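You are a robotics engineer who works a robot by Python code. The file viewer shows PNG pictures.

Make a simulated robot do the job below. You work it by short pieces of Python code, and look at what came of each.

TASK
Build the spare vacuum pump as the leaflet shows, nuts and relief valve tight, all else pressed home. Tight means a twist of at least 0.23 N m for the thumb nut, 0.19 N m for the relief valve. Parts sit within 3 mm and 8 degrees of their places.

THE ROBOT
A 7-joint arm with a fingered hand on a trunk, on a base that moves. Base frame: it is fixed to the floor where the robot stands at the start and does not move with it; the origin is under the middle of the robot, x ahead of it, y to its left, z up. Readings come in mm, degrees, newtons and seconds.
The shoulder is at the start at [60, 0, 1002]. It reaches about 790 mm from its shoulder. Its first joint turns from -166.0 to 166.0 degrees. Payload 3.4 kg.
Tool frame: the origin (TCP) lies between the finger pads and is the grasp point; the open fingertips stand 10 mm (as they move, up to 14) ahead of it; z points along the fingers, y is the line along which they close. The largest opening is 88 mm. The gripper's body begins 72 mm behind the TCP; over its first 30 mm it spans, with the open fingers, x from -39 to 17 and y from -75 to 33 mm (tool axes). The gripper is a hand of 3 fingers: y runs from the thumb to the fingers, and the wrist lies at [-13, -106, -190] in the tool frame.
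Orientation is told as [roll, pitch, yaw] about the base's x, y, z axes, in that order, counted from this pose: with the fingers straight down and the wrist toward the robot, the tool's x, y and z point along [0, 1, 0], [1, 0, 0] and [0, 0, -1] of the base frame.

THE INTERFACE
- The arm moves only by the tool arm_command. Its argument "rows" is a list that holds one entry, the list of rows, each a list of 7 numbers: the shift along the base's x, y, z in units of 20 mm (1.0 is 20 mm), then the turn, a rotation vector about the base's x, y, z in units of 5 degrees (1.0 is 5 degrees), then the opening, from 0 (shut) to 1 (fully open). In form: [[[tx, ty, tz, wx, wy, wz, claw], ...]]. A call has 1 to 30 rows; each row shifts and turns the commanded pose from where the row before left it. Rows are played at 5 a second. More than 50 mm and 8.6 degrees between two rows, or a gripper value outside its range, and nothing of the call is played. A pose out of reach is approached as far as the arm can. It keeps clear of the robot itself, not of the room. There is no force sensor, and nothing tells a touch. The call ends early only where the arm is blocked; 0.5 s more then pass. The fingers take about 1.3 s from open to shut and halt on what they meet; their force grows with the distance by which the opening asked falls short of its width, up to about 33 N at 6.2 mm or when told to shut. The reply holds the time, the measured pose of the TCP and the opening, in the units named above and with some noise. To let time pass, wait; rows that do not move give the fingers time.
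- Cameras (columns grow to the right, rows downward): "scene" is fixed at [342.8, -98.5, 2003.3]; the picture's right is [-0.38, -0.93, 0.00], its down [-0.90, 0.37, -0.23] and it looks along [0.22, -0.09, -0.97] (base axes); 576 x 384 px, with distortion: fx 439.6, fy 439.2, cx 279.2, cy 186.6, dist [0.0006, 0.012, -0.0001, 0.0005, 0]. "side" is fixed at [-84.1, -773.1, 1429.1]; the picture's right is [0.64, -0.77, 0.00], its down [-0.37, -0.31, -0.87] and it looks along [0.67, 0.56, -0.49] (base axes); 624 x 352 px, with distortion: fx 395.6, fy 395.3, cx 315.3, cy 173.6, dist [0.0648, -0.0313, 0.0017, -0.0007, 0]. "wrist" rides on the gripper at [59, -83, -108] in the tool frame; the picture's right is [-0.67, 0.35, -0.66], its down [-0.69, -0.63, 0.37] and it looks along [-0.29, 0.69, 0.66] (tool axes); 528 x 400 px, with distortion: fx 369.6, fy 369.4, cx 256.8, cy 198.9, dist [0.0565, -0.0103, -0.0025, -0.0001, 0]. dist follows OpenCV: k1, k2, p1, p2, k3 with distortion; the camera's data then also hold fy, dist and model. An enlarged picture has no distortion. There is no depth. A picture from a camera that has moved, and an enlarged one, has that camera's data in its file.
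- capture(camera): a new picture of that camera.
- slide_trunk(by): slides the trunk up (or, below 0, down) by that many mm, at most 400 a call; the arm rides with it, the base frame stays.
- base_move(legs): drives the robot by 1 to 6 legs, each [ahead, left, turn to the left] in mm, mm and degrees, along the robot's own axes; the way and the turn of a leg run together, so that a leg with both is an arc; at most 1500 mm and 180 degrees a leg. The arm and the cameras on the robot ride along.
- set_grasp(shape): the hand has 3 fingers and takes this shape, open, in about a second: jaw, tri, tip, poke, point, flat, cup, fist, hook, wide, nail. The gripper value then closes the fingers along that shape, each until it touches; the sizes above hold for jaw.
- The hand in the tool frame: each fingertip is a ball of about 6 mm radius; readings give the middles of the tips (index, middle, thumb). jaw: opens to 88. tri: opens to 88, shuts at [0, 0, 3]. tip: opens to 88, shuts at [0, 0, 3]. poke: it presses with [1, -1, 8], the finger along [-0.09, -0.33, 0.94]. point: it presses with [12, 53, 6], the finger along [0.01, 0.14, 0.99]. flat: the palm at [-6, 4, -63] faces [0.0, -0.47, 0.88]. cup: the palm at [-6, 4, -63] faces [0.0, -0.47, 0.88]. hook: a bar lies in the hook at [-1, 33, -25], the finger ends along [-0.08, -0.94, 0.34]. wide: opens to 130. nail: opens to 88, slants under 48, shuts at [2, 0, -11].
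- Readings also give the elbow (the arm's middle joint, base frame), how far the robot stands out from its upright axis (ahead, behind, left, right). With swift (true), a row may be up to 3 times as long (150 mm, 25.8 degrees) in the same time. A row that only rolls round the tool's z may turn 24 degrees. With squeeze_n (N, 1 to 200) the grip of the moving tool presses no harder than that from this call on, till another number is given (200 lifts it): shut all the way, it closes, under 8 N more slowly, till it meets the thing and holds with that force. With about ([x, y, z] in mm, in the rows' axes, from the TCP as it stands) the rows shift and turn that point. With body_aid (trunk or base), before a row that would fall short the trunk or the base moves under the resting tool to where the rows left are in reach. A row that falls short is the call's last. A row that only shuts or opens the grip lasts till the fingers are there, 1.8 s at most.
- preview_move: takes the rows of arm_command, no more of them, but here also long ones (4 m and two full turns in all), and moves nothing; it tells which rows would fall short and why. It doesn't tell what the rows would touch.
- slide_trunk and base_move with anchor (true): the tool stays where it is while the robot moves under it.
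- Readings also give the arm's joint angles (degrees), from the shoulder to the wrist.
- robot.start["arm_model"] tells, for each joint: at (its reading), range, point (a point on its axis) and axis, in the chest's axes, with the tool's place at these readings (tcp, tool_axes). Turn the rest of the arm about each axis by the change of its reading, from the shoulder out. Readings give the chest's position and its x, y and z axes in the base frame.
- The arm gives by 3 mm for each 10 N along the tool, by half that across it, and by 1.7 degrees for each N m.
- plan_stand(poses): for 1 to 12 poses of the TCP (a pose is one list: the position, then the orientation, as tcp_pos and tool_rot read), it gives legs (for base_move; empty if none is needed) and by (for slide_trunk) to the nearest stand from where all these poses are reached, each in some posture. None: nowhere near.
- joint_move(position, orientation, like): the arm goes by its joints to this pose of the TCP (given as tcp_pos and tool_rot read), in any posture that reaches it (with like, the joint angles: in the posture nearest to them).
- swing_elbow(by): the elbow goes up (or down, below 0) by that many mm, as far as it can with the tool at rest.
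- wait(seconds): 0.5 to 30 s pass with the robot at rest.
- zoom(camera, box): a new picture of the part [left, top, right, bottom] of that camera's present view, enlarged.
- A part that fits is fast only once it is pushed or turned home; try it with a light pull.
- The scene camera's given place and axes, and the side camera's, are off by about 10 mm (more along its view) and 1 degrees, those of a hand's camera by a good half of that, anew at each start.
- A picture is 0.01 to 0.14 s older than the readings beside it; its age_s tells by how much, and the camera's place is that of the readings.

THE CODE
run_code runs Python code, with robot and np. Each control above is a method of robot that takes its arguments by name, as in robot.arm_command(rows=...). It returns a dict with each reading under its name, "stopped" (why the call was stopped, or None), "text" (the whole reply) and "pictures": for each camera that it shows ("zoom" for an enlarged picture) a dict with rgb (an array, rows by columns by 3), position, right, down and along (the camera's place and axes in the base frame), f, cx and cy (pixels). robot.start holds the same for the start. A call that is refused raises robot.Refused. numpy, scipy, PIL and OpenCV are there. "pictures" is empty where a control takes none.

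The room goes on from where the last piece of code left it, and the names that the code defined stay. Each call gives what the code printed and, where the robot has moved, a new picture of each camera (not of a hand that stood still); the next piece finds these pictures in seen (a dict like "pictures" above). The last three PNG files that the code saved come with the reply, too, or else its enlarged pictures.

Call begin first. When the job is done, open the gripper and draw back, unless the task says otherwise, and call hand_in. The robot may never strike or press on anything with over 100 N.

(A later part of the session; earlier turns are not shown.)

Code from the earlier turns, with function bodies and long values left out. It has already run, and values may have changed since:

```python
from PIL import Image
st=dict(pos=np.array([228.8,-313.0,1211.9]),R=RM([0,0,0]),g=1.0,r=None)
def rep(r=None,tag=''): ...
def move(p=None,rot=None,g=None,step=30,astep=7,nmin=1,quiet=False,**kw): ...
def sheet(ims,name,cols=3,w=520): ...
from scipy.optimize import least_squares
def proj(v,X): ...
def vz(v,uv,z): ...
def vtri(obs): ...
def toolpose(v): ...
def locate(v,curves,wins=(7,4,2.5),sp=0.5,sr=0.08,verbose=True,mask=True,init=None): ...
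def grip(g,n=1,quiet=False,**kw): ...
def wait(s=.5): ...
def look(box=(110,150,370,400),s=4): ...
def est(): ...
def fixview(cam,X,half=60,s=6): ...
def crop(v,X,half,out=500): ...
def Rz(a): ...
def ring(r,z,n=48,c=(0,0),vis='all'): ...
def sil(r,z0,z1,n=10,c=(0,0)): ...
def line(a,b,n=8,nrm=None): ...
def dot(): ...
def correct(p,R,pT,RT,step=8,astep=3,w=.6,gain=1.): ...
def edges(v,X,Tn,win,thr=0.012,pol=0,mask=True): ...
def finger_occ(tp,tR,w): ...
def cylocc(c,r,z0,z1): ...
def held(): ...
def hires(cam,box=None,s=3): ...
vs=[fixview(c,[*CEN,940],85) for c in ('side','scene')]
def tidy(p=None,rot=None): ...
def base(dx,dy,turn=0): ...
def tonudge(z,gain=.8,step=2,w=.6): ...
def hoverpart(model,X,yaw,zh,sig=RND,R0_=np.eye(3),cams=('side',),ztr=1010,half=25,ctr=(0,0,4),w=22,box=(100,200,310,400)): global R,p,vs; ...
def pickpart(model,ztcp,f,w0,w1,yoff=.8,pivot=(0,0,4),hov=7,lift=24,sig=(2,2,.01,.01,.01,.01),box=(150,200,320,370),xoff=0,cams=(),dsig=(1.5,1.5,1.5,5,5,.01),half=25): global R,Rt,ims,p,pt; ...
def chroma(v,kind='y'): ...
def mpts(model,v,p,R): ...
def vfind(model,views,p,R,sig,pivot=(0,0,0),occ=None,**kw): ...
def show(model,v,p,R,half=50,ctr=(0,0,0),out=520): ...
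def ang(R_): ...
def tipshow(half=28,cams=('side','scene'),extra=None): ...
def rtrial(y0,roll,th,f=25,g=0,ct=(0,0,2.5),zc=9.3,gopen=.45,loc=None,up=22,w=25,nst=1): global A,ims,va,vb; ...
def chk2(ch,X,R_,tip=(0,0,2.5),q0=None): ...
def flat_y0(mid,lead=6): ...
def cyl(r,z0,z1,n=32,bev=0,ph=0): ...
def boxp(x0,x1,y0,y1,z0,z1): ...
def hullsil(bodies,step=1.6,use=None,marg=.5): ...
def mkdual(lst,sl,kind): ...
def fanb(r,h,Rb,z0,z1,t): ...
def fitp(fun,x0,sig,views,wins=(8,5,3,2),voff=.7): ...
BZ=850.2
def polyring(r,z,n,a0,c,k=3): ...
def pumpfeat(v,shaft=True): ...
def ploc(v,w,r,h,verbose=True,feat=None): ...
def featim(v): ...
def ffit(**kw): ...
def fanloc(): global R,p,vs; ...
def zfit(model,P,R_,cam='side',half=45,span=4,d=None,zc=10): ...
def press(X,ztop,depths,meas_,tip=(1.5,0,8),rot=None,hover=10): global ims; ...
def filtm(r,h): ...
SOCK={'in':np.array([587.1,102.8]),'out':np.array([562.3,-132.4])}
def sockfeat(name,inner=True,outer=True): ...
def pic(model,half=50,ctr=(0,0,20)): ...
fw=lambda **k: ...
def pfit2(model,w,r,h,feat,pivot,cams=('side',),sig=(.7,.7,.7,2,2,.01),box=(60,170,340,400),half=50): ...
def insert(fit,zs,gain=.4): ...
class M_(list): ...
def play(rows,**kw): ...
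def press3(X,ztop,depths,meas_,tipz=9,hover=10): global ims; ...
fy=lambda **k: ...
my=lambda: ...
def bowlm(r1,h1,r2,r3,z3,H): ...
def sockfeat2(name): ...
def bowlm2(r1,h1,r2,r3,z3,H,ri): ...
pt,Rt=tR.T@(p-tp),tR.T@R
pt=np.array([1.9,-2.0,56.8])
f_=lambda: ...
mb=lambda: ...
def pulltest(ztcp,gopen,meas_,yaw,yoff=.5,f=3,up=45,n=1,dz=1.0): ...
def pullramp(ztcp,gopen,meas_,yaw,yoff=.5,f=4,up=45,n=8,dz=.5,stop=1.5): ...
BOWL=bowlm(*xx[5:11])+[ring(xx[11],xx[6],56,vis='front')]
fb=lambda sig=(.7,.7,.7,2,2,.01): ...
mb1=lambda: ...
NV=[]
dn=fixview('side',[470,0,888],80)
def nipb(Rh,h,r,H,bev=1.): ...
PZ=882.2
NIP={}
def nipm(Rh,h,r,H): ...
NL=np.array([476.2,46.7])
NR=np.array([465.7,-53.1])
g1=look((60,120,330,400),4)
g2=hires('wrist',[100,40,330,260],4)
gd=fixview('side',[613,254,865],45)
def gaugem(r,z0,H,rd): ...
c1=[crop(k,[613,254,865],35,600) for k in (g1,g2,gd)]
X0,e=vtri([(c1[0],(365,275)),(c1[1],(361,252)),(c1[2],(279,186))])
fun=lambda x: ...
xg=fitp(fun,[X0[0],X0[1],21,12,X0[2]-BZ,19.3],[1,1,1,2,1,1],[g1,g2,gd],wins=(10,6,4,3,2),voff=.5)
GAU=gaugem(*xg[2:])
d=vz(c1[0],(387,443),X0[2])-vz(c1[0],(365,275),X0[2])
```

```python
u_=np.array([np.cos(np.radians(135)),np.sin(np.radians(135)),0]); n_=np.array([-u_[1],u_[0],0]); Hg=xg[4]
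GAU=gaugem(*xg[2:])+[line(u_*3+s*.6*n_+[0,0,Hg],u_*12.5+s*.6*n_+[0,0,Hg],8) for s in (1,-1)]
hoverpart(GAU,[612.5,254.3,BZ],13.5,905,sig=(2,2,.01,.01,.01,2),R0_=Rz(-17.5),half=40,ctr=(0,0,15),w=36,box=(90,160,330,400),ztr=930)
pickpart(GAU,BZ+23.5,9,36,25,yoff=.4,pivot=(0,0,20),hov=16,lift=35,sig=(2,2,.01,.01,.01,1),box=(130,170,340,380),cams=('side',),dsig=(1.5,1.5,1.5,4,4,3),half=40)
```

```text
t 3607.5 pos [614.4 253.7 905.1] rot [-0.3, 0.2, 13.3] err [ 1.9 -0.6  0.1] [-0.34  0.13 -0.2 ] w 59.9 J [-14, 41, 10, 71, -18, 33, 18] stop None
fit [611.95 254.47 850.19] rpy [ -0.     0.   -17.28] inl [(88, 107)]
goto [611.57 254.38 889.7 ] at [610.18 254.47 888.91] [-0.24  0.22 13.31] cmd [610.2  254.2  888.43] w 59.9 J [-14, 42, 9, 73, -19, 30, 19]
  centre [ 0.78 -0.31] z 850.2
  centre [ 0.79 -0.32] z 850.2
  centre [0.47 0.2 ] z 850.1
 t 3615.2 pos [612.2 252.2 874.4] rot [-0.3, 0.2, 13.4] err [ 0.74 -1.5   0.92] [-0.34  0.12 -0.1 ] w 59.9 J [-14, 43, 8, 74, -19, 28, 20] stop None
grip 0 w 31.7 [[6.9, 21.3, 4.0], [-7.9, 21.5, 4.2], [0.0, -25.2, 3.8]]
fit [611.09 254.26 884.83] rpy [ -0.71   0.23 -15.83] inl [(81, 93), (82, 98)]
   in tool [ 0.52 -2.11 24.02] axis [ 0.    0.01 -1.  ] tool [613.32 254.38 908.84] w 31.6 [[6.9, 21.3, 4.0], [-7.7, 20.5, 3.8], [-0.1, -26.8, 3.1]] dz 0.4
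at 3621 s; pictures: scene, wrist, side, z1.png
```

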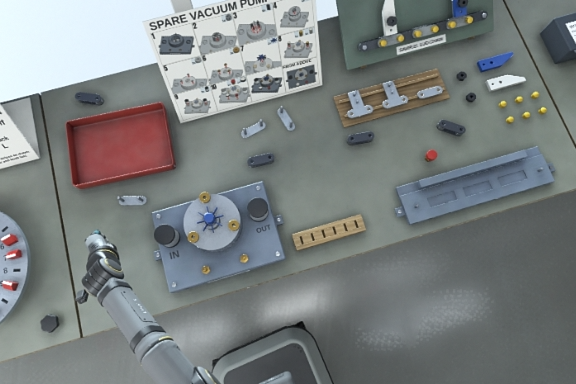

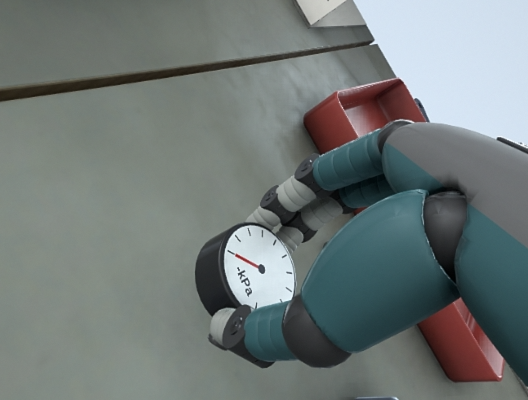

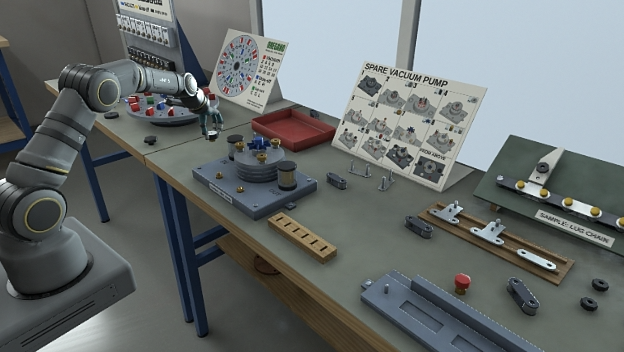

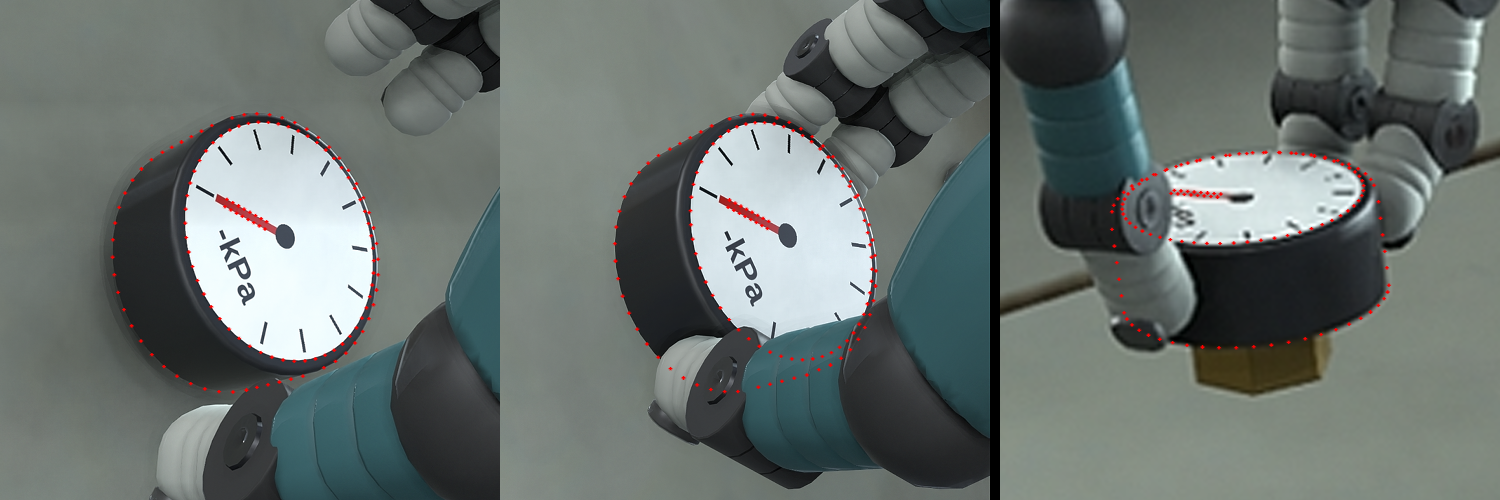

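```python
move([*st['pos'][:2],1000],step=12,quiet=True); TGT=NL; RT=Rz(-6); p,R=held(); correct(p,R,[*TGT,975],RT,step=18); p,R=held(); correct(p,R,[*TGT,925],RT,step=10); rep()
NIPM={'L':nipm(10.95,5.4,3.85,15.4),'R':nipm(10.95,5.4,3.9,11.8)}
def nipfeat(v):
    L=[]
    for n,c in (('L',NL),('R',NR)):
        X,Tn=mpts(NIPM[n],v,np.r_[c,PZ],Rz(-6)); L.append((np.r_[c,PZ]+X@Rz(-6).T,Tn@Rz(-6).T))
    L.append(pumpfeat(v,False))
    X,Tn=mpts(BOWL[:2]+BOWL[4:5],v,np.r_[SOCK['in'],PZ],np.eye(3)); L.append((X+np.r_[SOCK['in'],PZ],Tn))
    return np.concatenate([k[0] for k in L]),np.concatenate([k[1] for k in L])
EXO=[]
fg=lambda sig=(.7,.7,.7,1.5,1.5,1.5):pfit2(GAU,25,[21],[(11,29)],nipfeat,(0,0,20),box=(0,60,400,400),half=45,sig=sig)
fg(); pic(GAU,45,(0,0,0)); Image.fromarray(featim(vs[0])).save('z2.png')
```

```text
t 3630.3 pos [477.5  49.3 951.1] rot [0.3, -0.4, 23.3] err [-0.6   1.47  2.27] [-0.06  0.    0.13] w 31.9 J [26, 4, 17, 115, 34, 33, -56] stop None
fit [474.17  48.89 926.07] rpy [ 0.98 -0.01 -5.9 ] inl [(80, 94), (71, 79)]
   in tool [ 1.24 -1.96 23.95] axis [-0.01 -0.   -1.  ] tool [476.34  48.37 950.04] w 31.9 [[7.8, 20.8, 2.5], [-7.3, 19.9, 3.2], [-0.1, -26.8, 3.1]] dz 1.2
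   off [-2.03  2.19] z 926.1 axis [-0.   -0.02]
at 3630 s; pictures: scene, wrist, side, z1.png, z2.png
```

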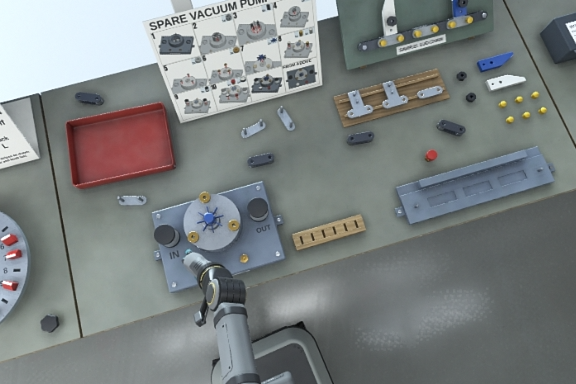

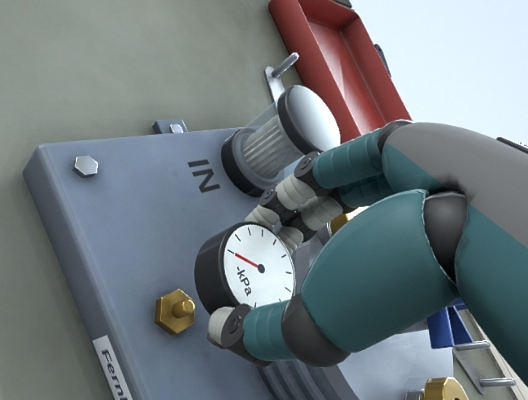

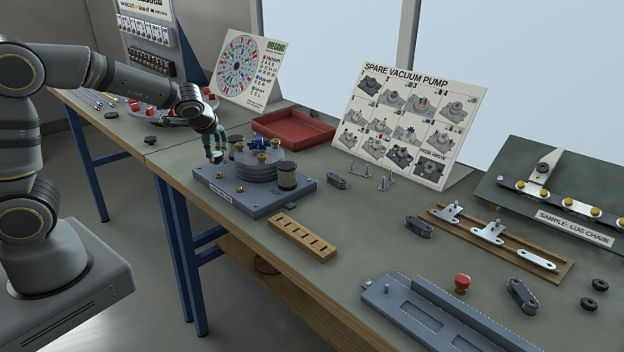

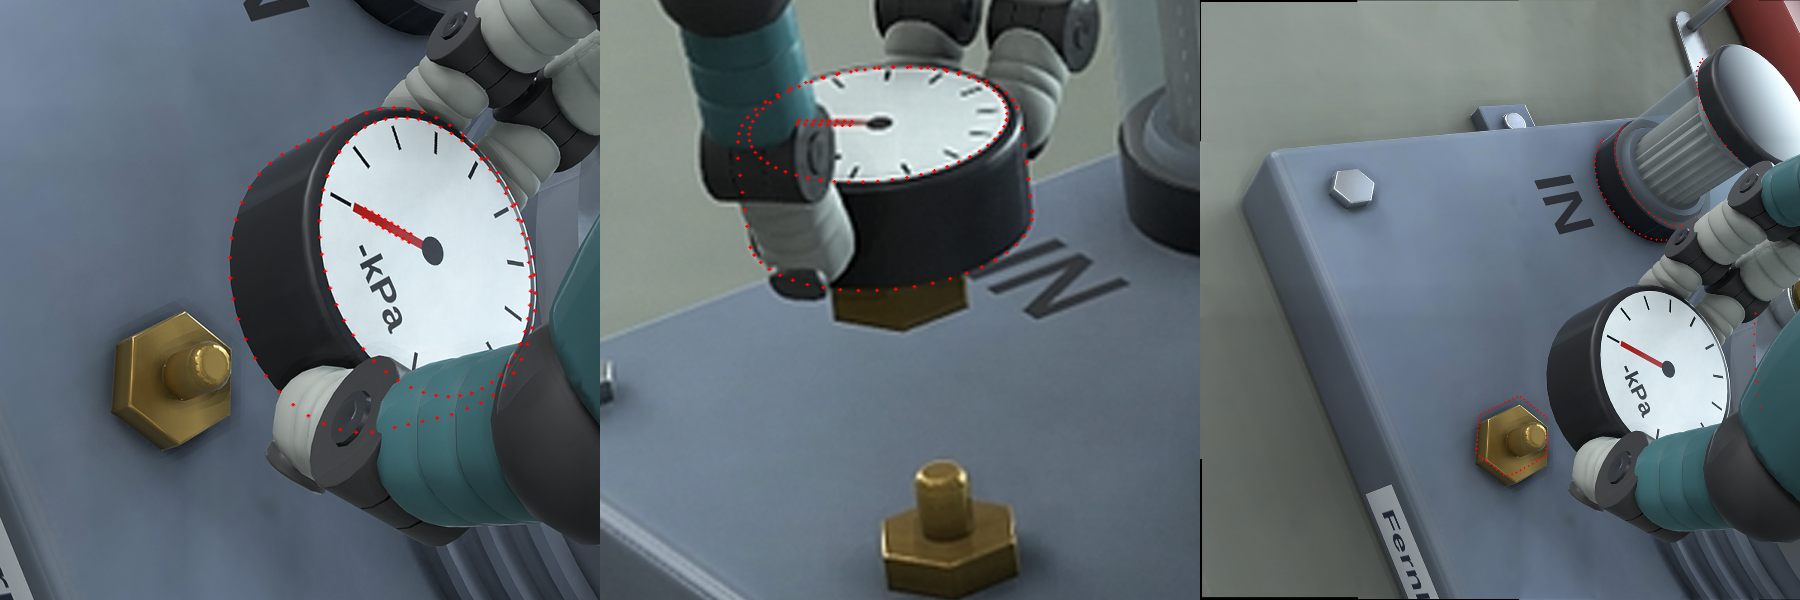

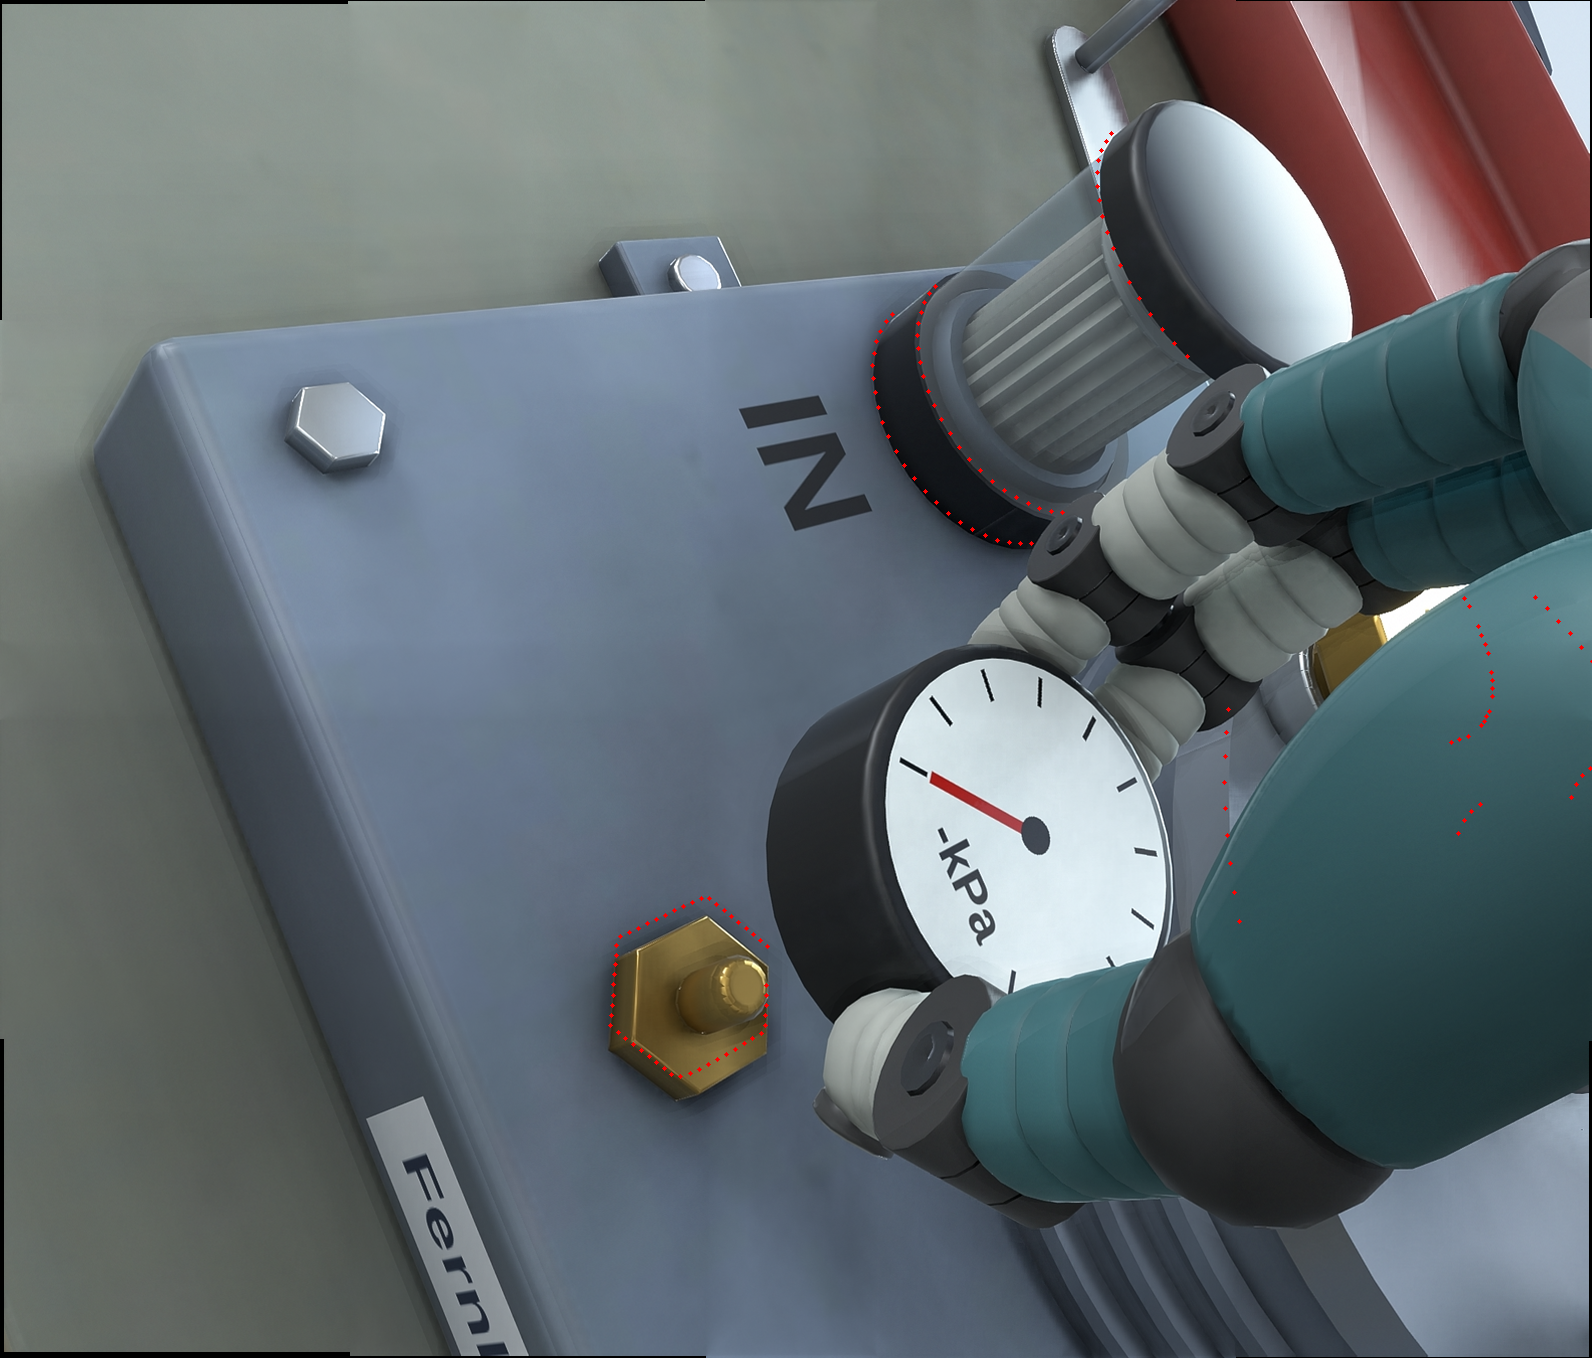

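```python
v=vs[0]; 
def nipX(v,n,c): 
    X,Tn=mpts(NIPM[n],v,np.r_[c,PZ],Rz(-6)); return np.r_[c,PZ]+X@Rz(-6).T,Tn@Rz(-6).T
for k in ('c','Rc'): v.pop(k,None)
vc=chroma(v,'y'); d=locate(vc,[nipX(v,'L',NL)],wins=(28,16,8,4,2),sp=1.5,mask=False); v['c'],v['Rc']=vc['c'],vc['Rc']
X,Tn=mpts(BOWL[:2]+BOWL[4:5],v,np.r_[SOCK['in'],PZ],np.eye(3)); v['feat']=np.r_[nipX(v,'L',NL)[0],X+np.r_[SOCK['in'],PZ]]
Image.fromarray(featim(v)[:1150,200:1400]).save('z2.png'); print(toolpose(v)[0],st['r']['tcp_pos'],est()[0])
sheet([show(NIPM['L'],vs[1],np.r_[NL,PZ],Rz(-6),25,(0,0,7),500)],'z1.png',1,500)
```

```text
locate [ 1.92  1.73 -1.76  0.02 -0.01  0.01] inl 47 / 51
[478.58  50.29 948.77] [477.5, 49.3, 951.1] [476.65  48.5  950.53]
at 3630 s; pictures: z2.png, z1.png
```

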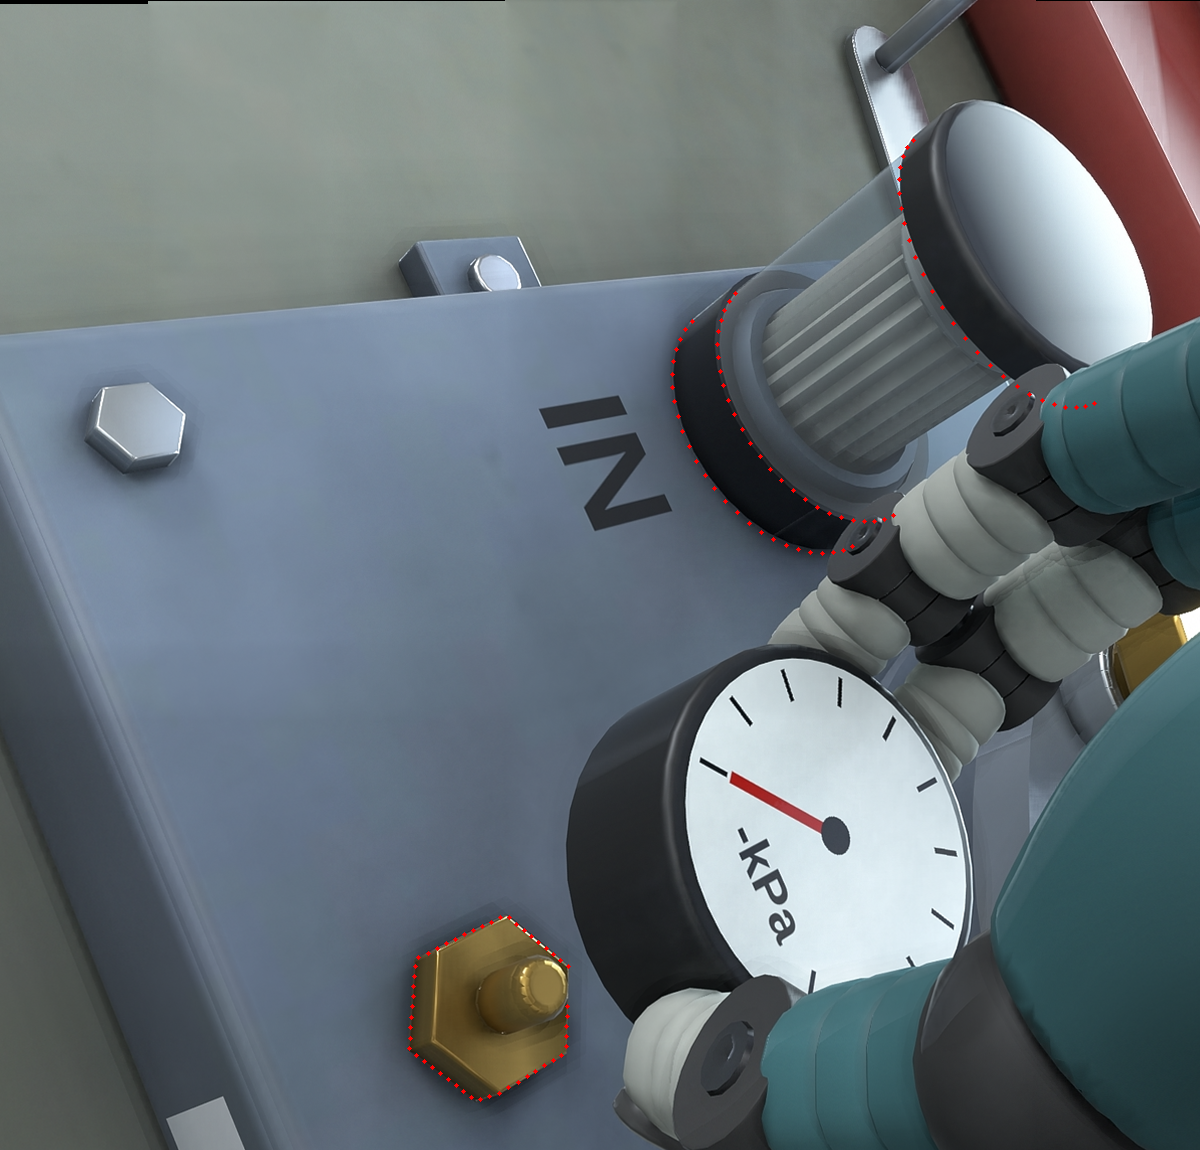

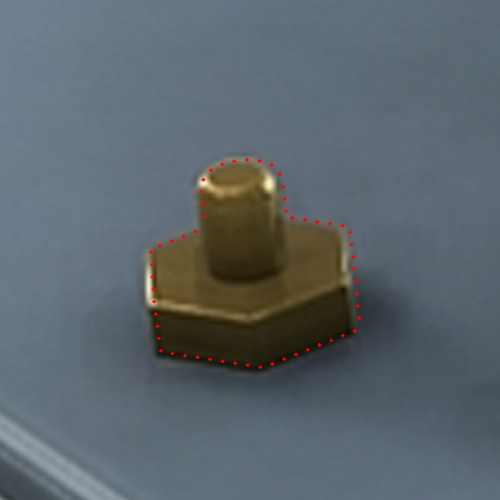

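```python
def sideoff(d,XT):
    dc=chroma(d,'y'); X,T=XT(d); o=np.zeros(2)
    for win in (5,3,2):
        k=dict(dc); k['cx']=dc['cx']+o[0]; k['cy']=dc['cy']+o[1]; e,nr,ok=edges(k,X,T,win,mask=False); r=((proj(k,X)-e)*nr).sum(1)[ok]; N=nr[ok]
        o=o+least_squares(lambda q:r+N@q,np.zeros(2),loss='cauchy',f_scale=.5).x
    return o/d['f']
SOFF={'L':sideoff(vs[1],lambda k:nipX(k,'L',NL)),'R':sideoff(fixview('side',[*NR,890],40),lambda k:nipX(k,'R',NR))}; print({k:v_*1100 for k,v_ in SOFF.items()})
def sview(n,X,half):
    d=fixview('side',X,half); d['cx']+=SOFF[n][0]*d['f']; d['cy']+=SOFF[n][1]*d['f']; return d
def niploc(v,names,w,r,h,verbose=False):
    tp,tR=toolpose(v); hp=tp+tR@pt; L=[nipX(v,n,{'L':NL,'R':NR}[n]) for n in names]; X=np.concatenate([k[0] for k in L]); T=np.concatenate([k[1] for k in L])
    o=finger_occ(tp,tR,w)(v,X)
    for rr,(z0,z1) in zip(r,h): o|=cylocc(hp[:2],rr,hp[2]+z0,hp[2]+z1)(v,X)
    v['feat']=X[~o]
    if (~o).sum()<8: print('   few features'); return
    vc=chroma(v,'y'); d=locate(vc,[(X[~o],T[~o])],wins=(24,14,8,4,2),sp=np.array([1.5,1.5,.3]),sr=.05,mask=False,verbose=verbose); v['c'],v['Rc']=vc['c'],vc['Rc']; return d
def nfit2(model,n,w,r,h,pivot,sig,half=45,box=(100,170,330,400)):
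    global p,R,pt,Rt,vs
    v=look(box,4); d=niploc(v,[n],w,r,h); tp,tR=toolpose(v); p,R=tp+tR@pt,tR@Rt
    vs=[v,sview(n,p+R@np.array(pivot,float)-[0,0,8],half)]
    p,R=vfind(model,vs,p,R,sig,pivot,finger_occ(tp,tR,w),verbose=False); pt,Rt=tR.T@(p-tp),tR.T@R
    print('loc',None if d is None else d[:3].round(1),'in tool',pt.round(1),'dz %.1f'%(tp[2]-st['pos'][2]),'| off',(p[:2]-TGT).round(2),'z %.1f'%p[2],'axis',R[:2,2].round(3),'yaw %.1f'%ang(R),st['r']['fingertips'])
fg=lambda sig=(.7,.7,.7,1.5,1.5,1.5):nfit2(GAU,'L',25,[21],[(11,29)],(0,0,20),sig)
fg(); fg(); correct(p,R,[*TGT,910],RT,step=4); fg(); tonudge(901.5,.8,step=3); fg(); pic(GAU,40,(0,0,5))
```

```text
{'L': array([-0.5 ,  0.26]), 'R': array([-0.46,  0.36])}
loc [ 1.3  1.9 -0.4] in tool [ 0.8 -0.8 25. ] dz 1.2 | off [0.79 4.33] z 925.1 axis [-0.01 -0.02] yaw -5.9 [[7.8, 20.8, 2.5], [-7.3, 19.9, 3.2], [-0.1, -26.8, 3.1]]
loc [ 1.4  1.9 -0.5] in tool [ 0.9 -1.  24.8] dz 1.1 | off [0.66 4.35] z 925.1 axis [-0.01 -0.02] yaw -5.9 [[7.8, 20.8, 2.5], [-7.3, 19.9, 3.2], [-0.1, -26.8, 3.1]]
loc [ 1.1  1.1 -0.1] in tool [ 1.1 -1.6 24.3] dz 0.0 | off [ 0.36 -0.65] z 909.5 axis [0. 0.] yaw -6.1 [[7.8, 20.8, 2.5], [-7.3, 19.9, 3.2], [-0.1, -26.8, 3.1]]
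loc [ 0.8  0.8 -0. ] in tool [ 1.2 -1.7 24.2] dz -0.6 | off [-0.98 -0.78] z 901.0 axis [0.01 0.01] yaw -6.2 [[7.8, 20.8, 2.5], [-7.3, 19.9, 3.2], [-0.1, -26.8, 3.1]]
at 3634 s; pictures: scene, wrist, side, z1.png
```

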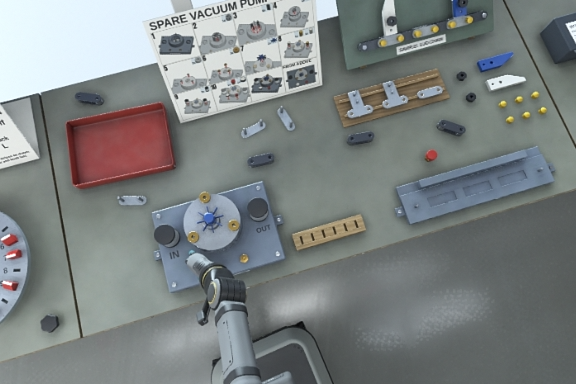

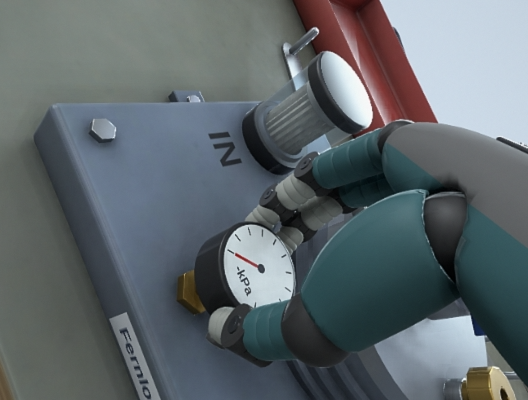

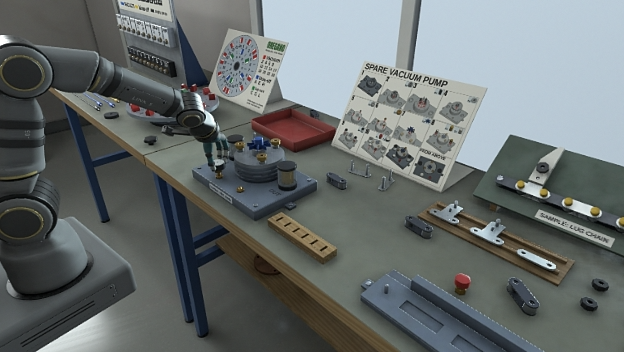

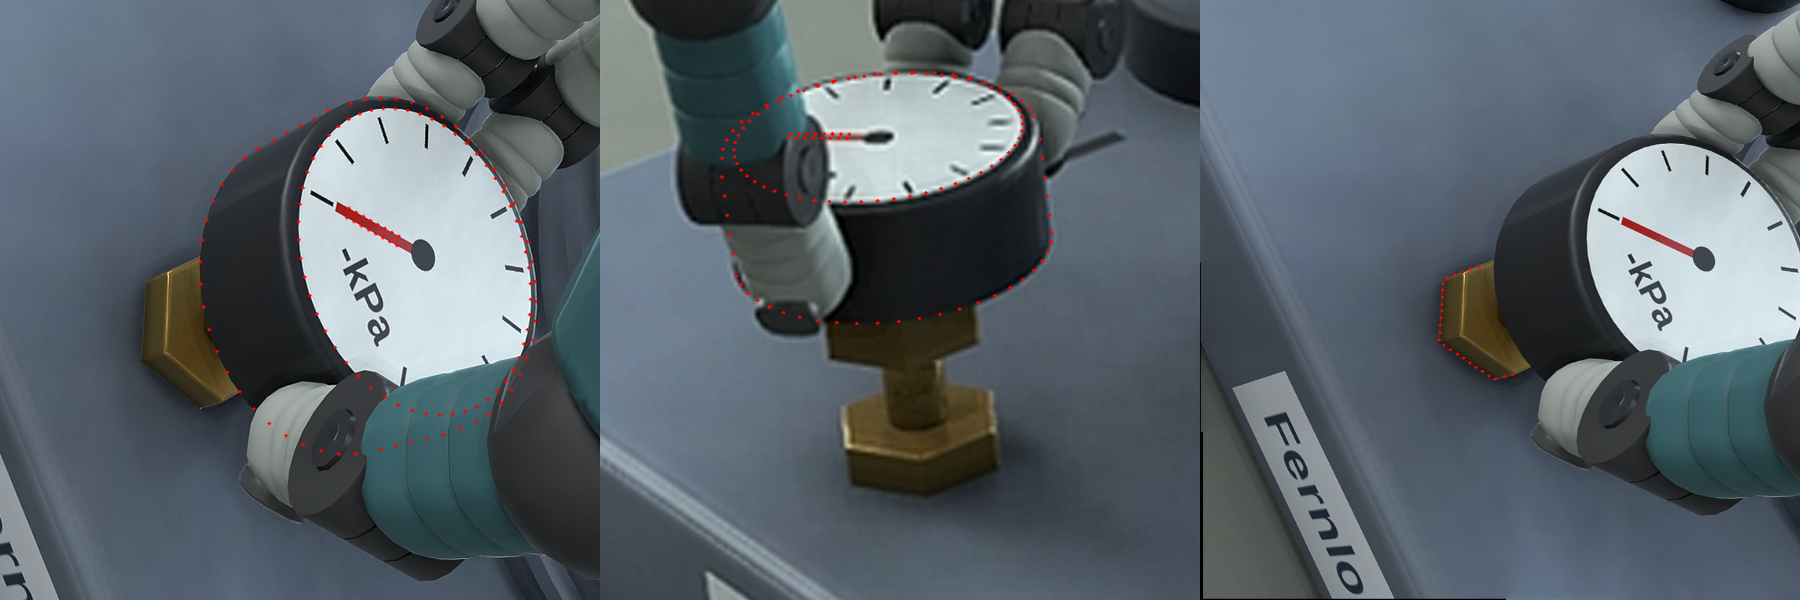

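```python
for i in range(3):
    tonudge(900,.7); fg()
    if np.linalg.norm(p[:2]-TGT)<.45: break
insert(fg,(897.5,895.5,893),.4); pic(GAU,40,(0,0,5))
```

```text
loc [ 0.4  0.9 -0. ] in tool [ 0.7 -1.5 24.4] dz -0.2 | off [ 0.3  -1.05] z 900.3 axis [0.   0.01] yaw -5.5 [[7.8, 20.8, 2.5], [-7.3, 19.9, 3.2], [-0.1, -26.8, 3.1]]
loc [1.  1.5 0. ] in tool [ 0.8 -1.7 24.2] dz -0.6 | off [0.28 0.27] z 899.8 axis [0.   0.01] yaw -5.5 [[7.8, 20.8, 2.5], [-7.3, 19.9, 3.2], [-0.1, -26.8, 3.1]]
loc [1.4 1.3 0.1] in tool [ 0.9 -1.9 24. ] dz -0.8 | off [ 0.46 -0.69] z 897.4 axis [0.01 0.01] yaw -5.5 [[7.8, 20.8, 2.5], [-7.3, 19.9, 3.2], [-0.1, -26.8, 3.1]]
loc [0.5 0.8 0. ] in tool [ 0.8 -1.7 24.2] dz -0.3 | off [ 0.25 -0.25] z 896.0 axis [0.   0.01] yaw -5.5 [[7.8, 20.8, 2.5], [-7.3, 19.9, 3.2], [-0.1, -26.8, 3.1]]
loc [0.2 0.5 0. ] in tool [ 0.7 -1.1 24.7] dz 0.9 | off [0.26 0.27] z 893.6 axis [-0.01  0.02] yaw -6.4 [[7.8, 20.8, 2.5], [-7.3, 19.9, 3.2], [0.7, -26.0, 3.1]]
at 3640 s; pictures: scene, wrist, side, z1.png
```

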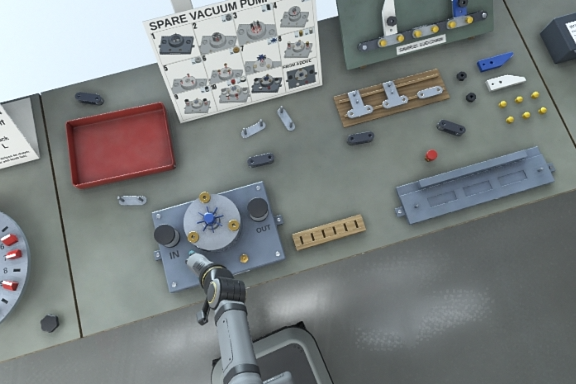

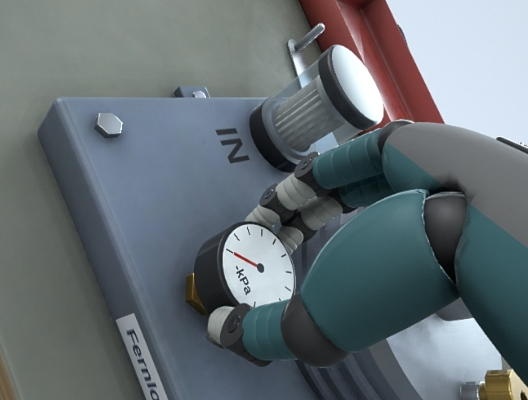

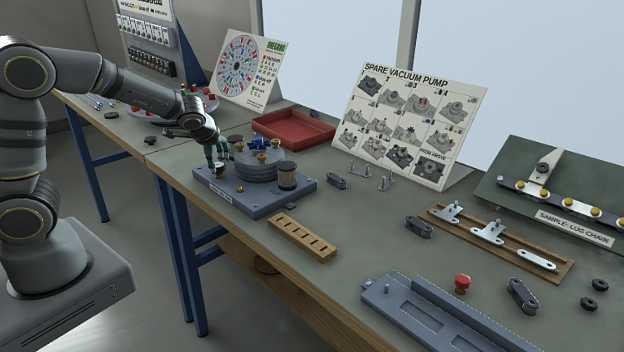

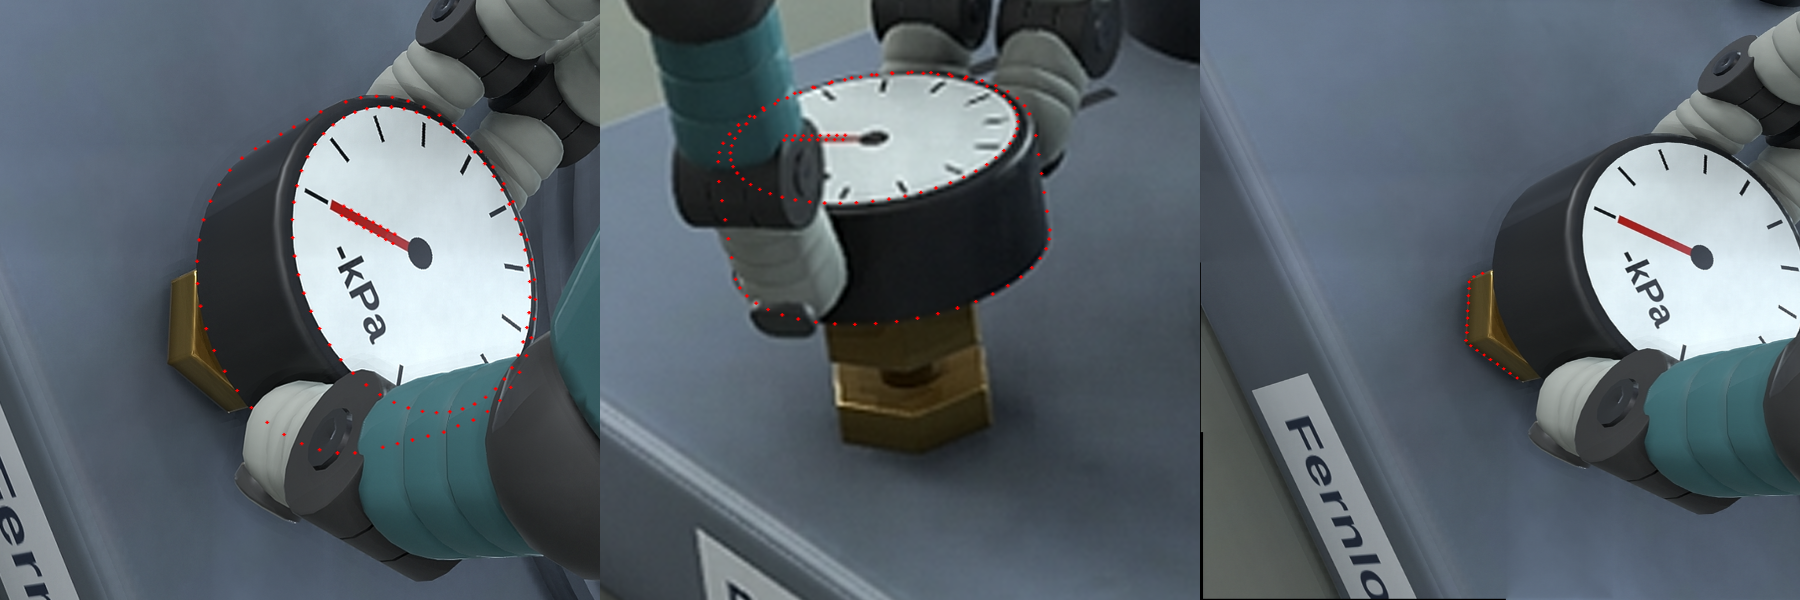

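```python
if insert(fg,(891.2,889,887.3),.3):
    move(st['pos']+[0,0,-2.5],step=2,quiet=True); wait(.6); fg()
pic(GAU,40,(0,0,5))
```

```text
loc [0.9 1.  0. ] in tool [ 0.8 -1.8 24. ] dz -0.1 | off [-0.12 -0.04] z 890.9 axis [0.   0.02] yaw -5.6 [[7.8, 20.8, 2.5], [-7.3, 19.9, 3.2], [0.3, -27.0, 3.7]]
   few features
loc None in tool [ 0.8 -2.3 23.5] dz -0.0 | off [-1.25 -0.83] z 889.6 axis [0.   0.03] yaw -5.8 [[7.8, 20.8, 2.5], [-7.3, 19.9, 3.2], [0.3, -27.0, 3.7]]
   few features
loc None in tool [ 1.  -1.9 23.7] dz 1.3 | off [-0.66 -1.32] z 888.4 axis [0.01 0.01] yaw -5.6 [[7.8, 20.8, 2.5], [-7.3, 19.9, 3.2], [0.3, -27.0, 3.7]]
   few features
loc None in tool [ 1.  -1.8 23.4] dz 3.2 | off [-0.85 -0.9 ] z 888.1 axis [-0. -0.] yaw -5.6 [[7.8, 20.8, 2.5], [-7.3, 19.9, 3.2], [0.3, -27.0, 3.7]]
at 3645 s; pictures: scene, wrist, side, z1.png
```

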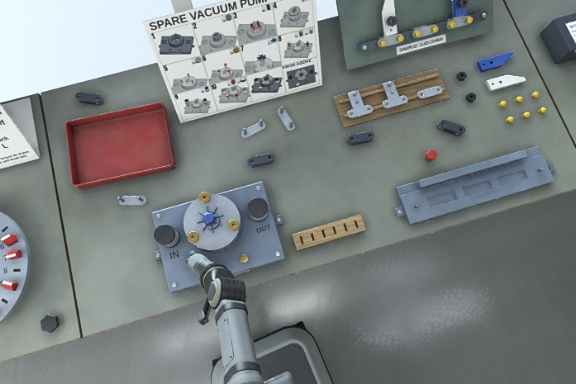

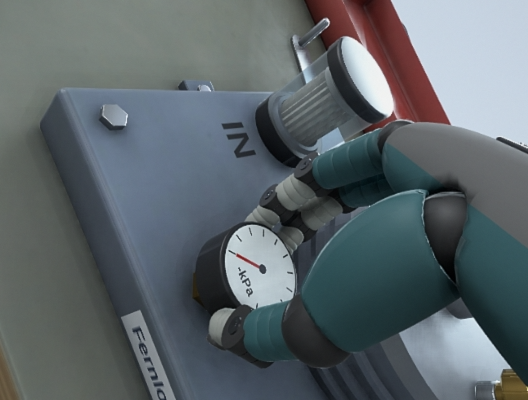

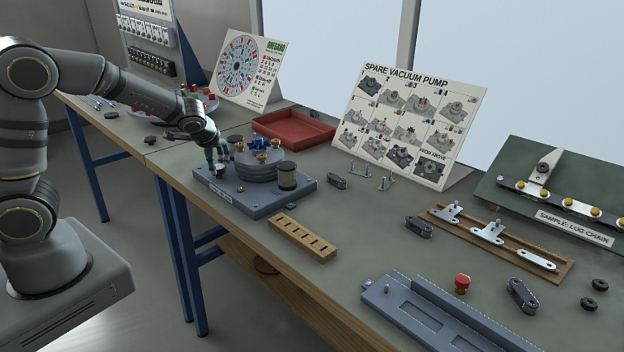

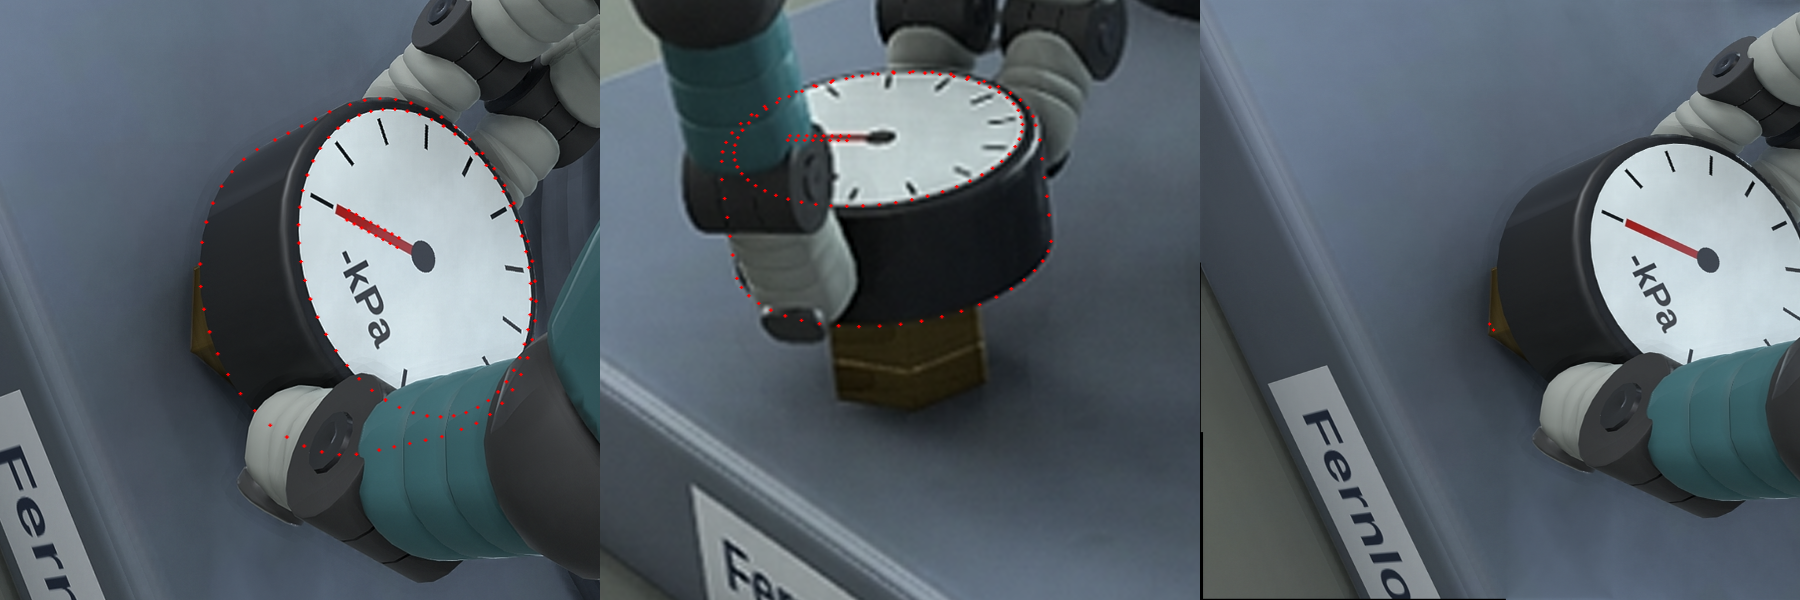

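```python
move(st['pos']+[0,0,3],quiet=True); wait(.5); grip(.64); wait(.5); move(st['pos']+[0,0,40],step=8,quiet=True); wait()
Pg=np.r_[NL,887.6]; mg=lambda:zfit(M_(GAU[:2]),Pg,np.eye(3),d=sview('L',[*NL,900],45))
grip(0,squeeze_n=8); wait(.8); press3(NL-[.8,.9],916.5,(1,4,7),mg)
TGT=NL-[.8,.9]; pullramp(911.5,.64,mg,23,yoff=-.5,n=6,stop=.6)
```

```text
grip 0.64 w 56.8 [[8.0, 33.2, 3.0], [-6.8, 34.0, 2.8], [0.3, -36.3, 3.1]]
grip 0 w 0.0 [[7.4, 0.7, 3.0], [-6.5, 1.9, 3.2], [0.3, -4.0, 1.8]]
goto [476.51  47.   935.48] at [476.81  47.77 935.56] [-0.87  0.59 23.19] cmd [476.31  47.18 934.51] w 0.0 J [25, 6, 17, 116, 33, 30, -56]
before 887.6
depth 1 tool [476.6  47.7 926.2] F 6 [[6.4, 0.4, 3.2], [-8.3, 0.5, 3.5], [-0.4, -3.8, 1.1]] part z 887.65
depth 4 tool [476.7  47.8 926.1] F 16 [[6.4, 0.4, 3.2], [-8.3, 0.5, 3.5], [-0.4, -3.8, 1.1]] part z 887.65
depth 7 tool [476.7  47.  924.9] F 21 [[6.4, 0.4, 3.2], [-8.3, 0.5, 3.5], [-0.4, -3.8, 1.1]] part z 887.65
after 887.6
before 887.65 gripped 887.65 (cmd,tool,part) [(0.5, 0.33, 0.0), (1.0, 0.77, 0.0), (1.5, 0.68, 0.0), (2.0, 1.02, -0.05), (2.5, 1.53, -0.05), (3.0, 2.38, -0.05)] after 887.65
at 3687 s; pictures: scene, wrist, side, z1.png
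```

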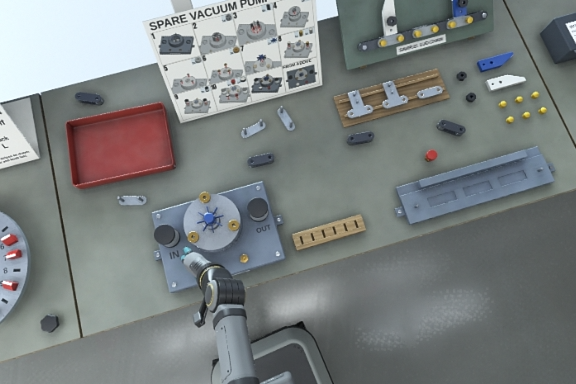

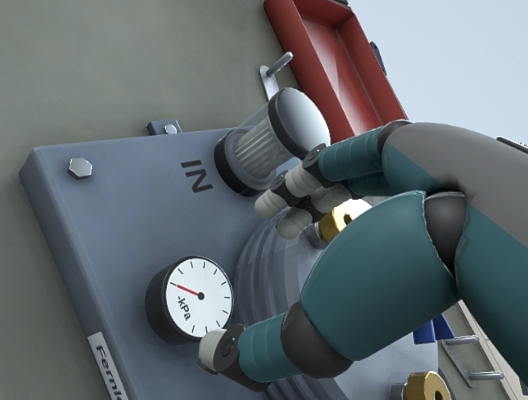

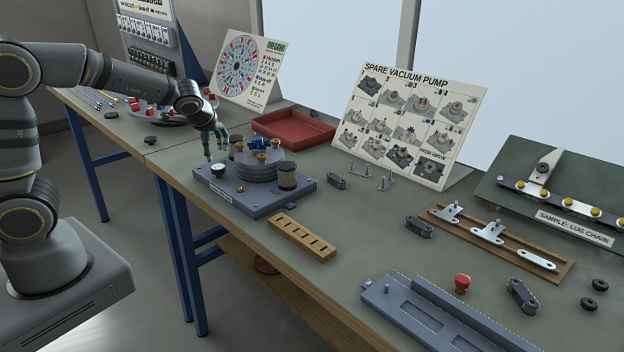

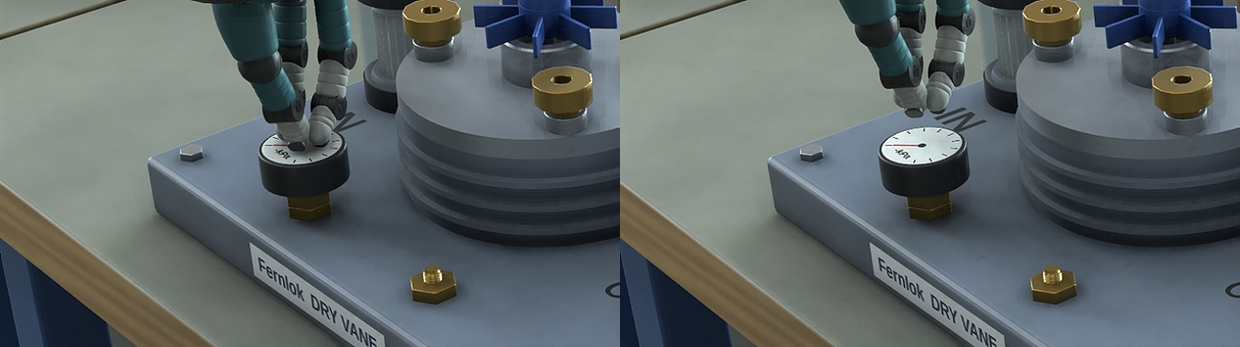

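```python
move([*st['pos'][:2],1040],step=15,quiet=True); tidy([520,20,1120]); base(0,-345); grip(.5)
move([530,-622,1010],[0,0,-45],step=25); move([532,-620,935],step=15); wait(); w1=look((60,120,330,400),4)
move([490,-600,935],[0,0,-25],step=15); wait(); w2=hires('wrist',[100,40,400,400],4); wd=fixview('side',[530,-622,868],35)
sheet([crop(k,[530,-622,868],30,600)['rgb'] for k in (w1,w2,wd)],'z1.png',3,600)
```

```text
 t 3691.0 pos [ 520.5   19.6 1121.6] rot [-0.2, -0.4, 0.0] err [ 0.09 -0.1  -0.21] [-0.03 -0.1   0.09] w 54.2 J [20, 6, 16, 81, 2, 56, -6] stop None
chest [-10.1, -299.7, 1003.0] [-13.1, -298.2, 0.2] tcp [ 522.22 -325.55 1122.51]
grip 0.5 w 44.4 [[6.4, 28.0, 2.3], [-7.9, 28.8, 3.2], [0.0, -28.9, 1.7]]
 t 3698.2 pos [ 529.9 -622.1 1009.3] rot [0.2, 0.1, -45.0] err [-0.1 -0.1 -0.7] [ 0.21 -0.07 -0.  ] w 44.3 J [31, 30, -4, 69, -7, 45, 16] stop None
 t 3699.9 pos [ 534.  -619.5  932.8] rot [0.2, 0.1, -45.1] err [ 2.   0.5 -2.2] [ 0.21 -0.07 -0.1 ] w 44.3 J [29, 33, -5, 78, -8, 33, 18] stop None
 t 3701.9 pos [ 491.9 -600.7  933.5] rot [-0.1, -0.2, -25.0] err [ 1.9 -0.7 -1.5] [-0.18 -0.14 -0.  ] w 44.3 J [49, 25, 14, 92, 5, 28, -17] stop None
at 3702 s; pictures: scene, wrist, side, z1.png
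```

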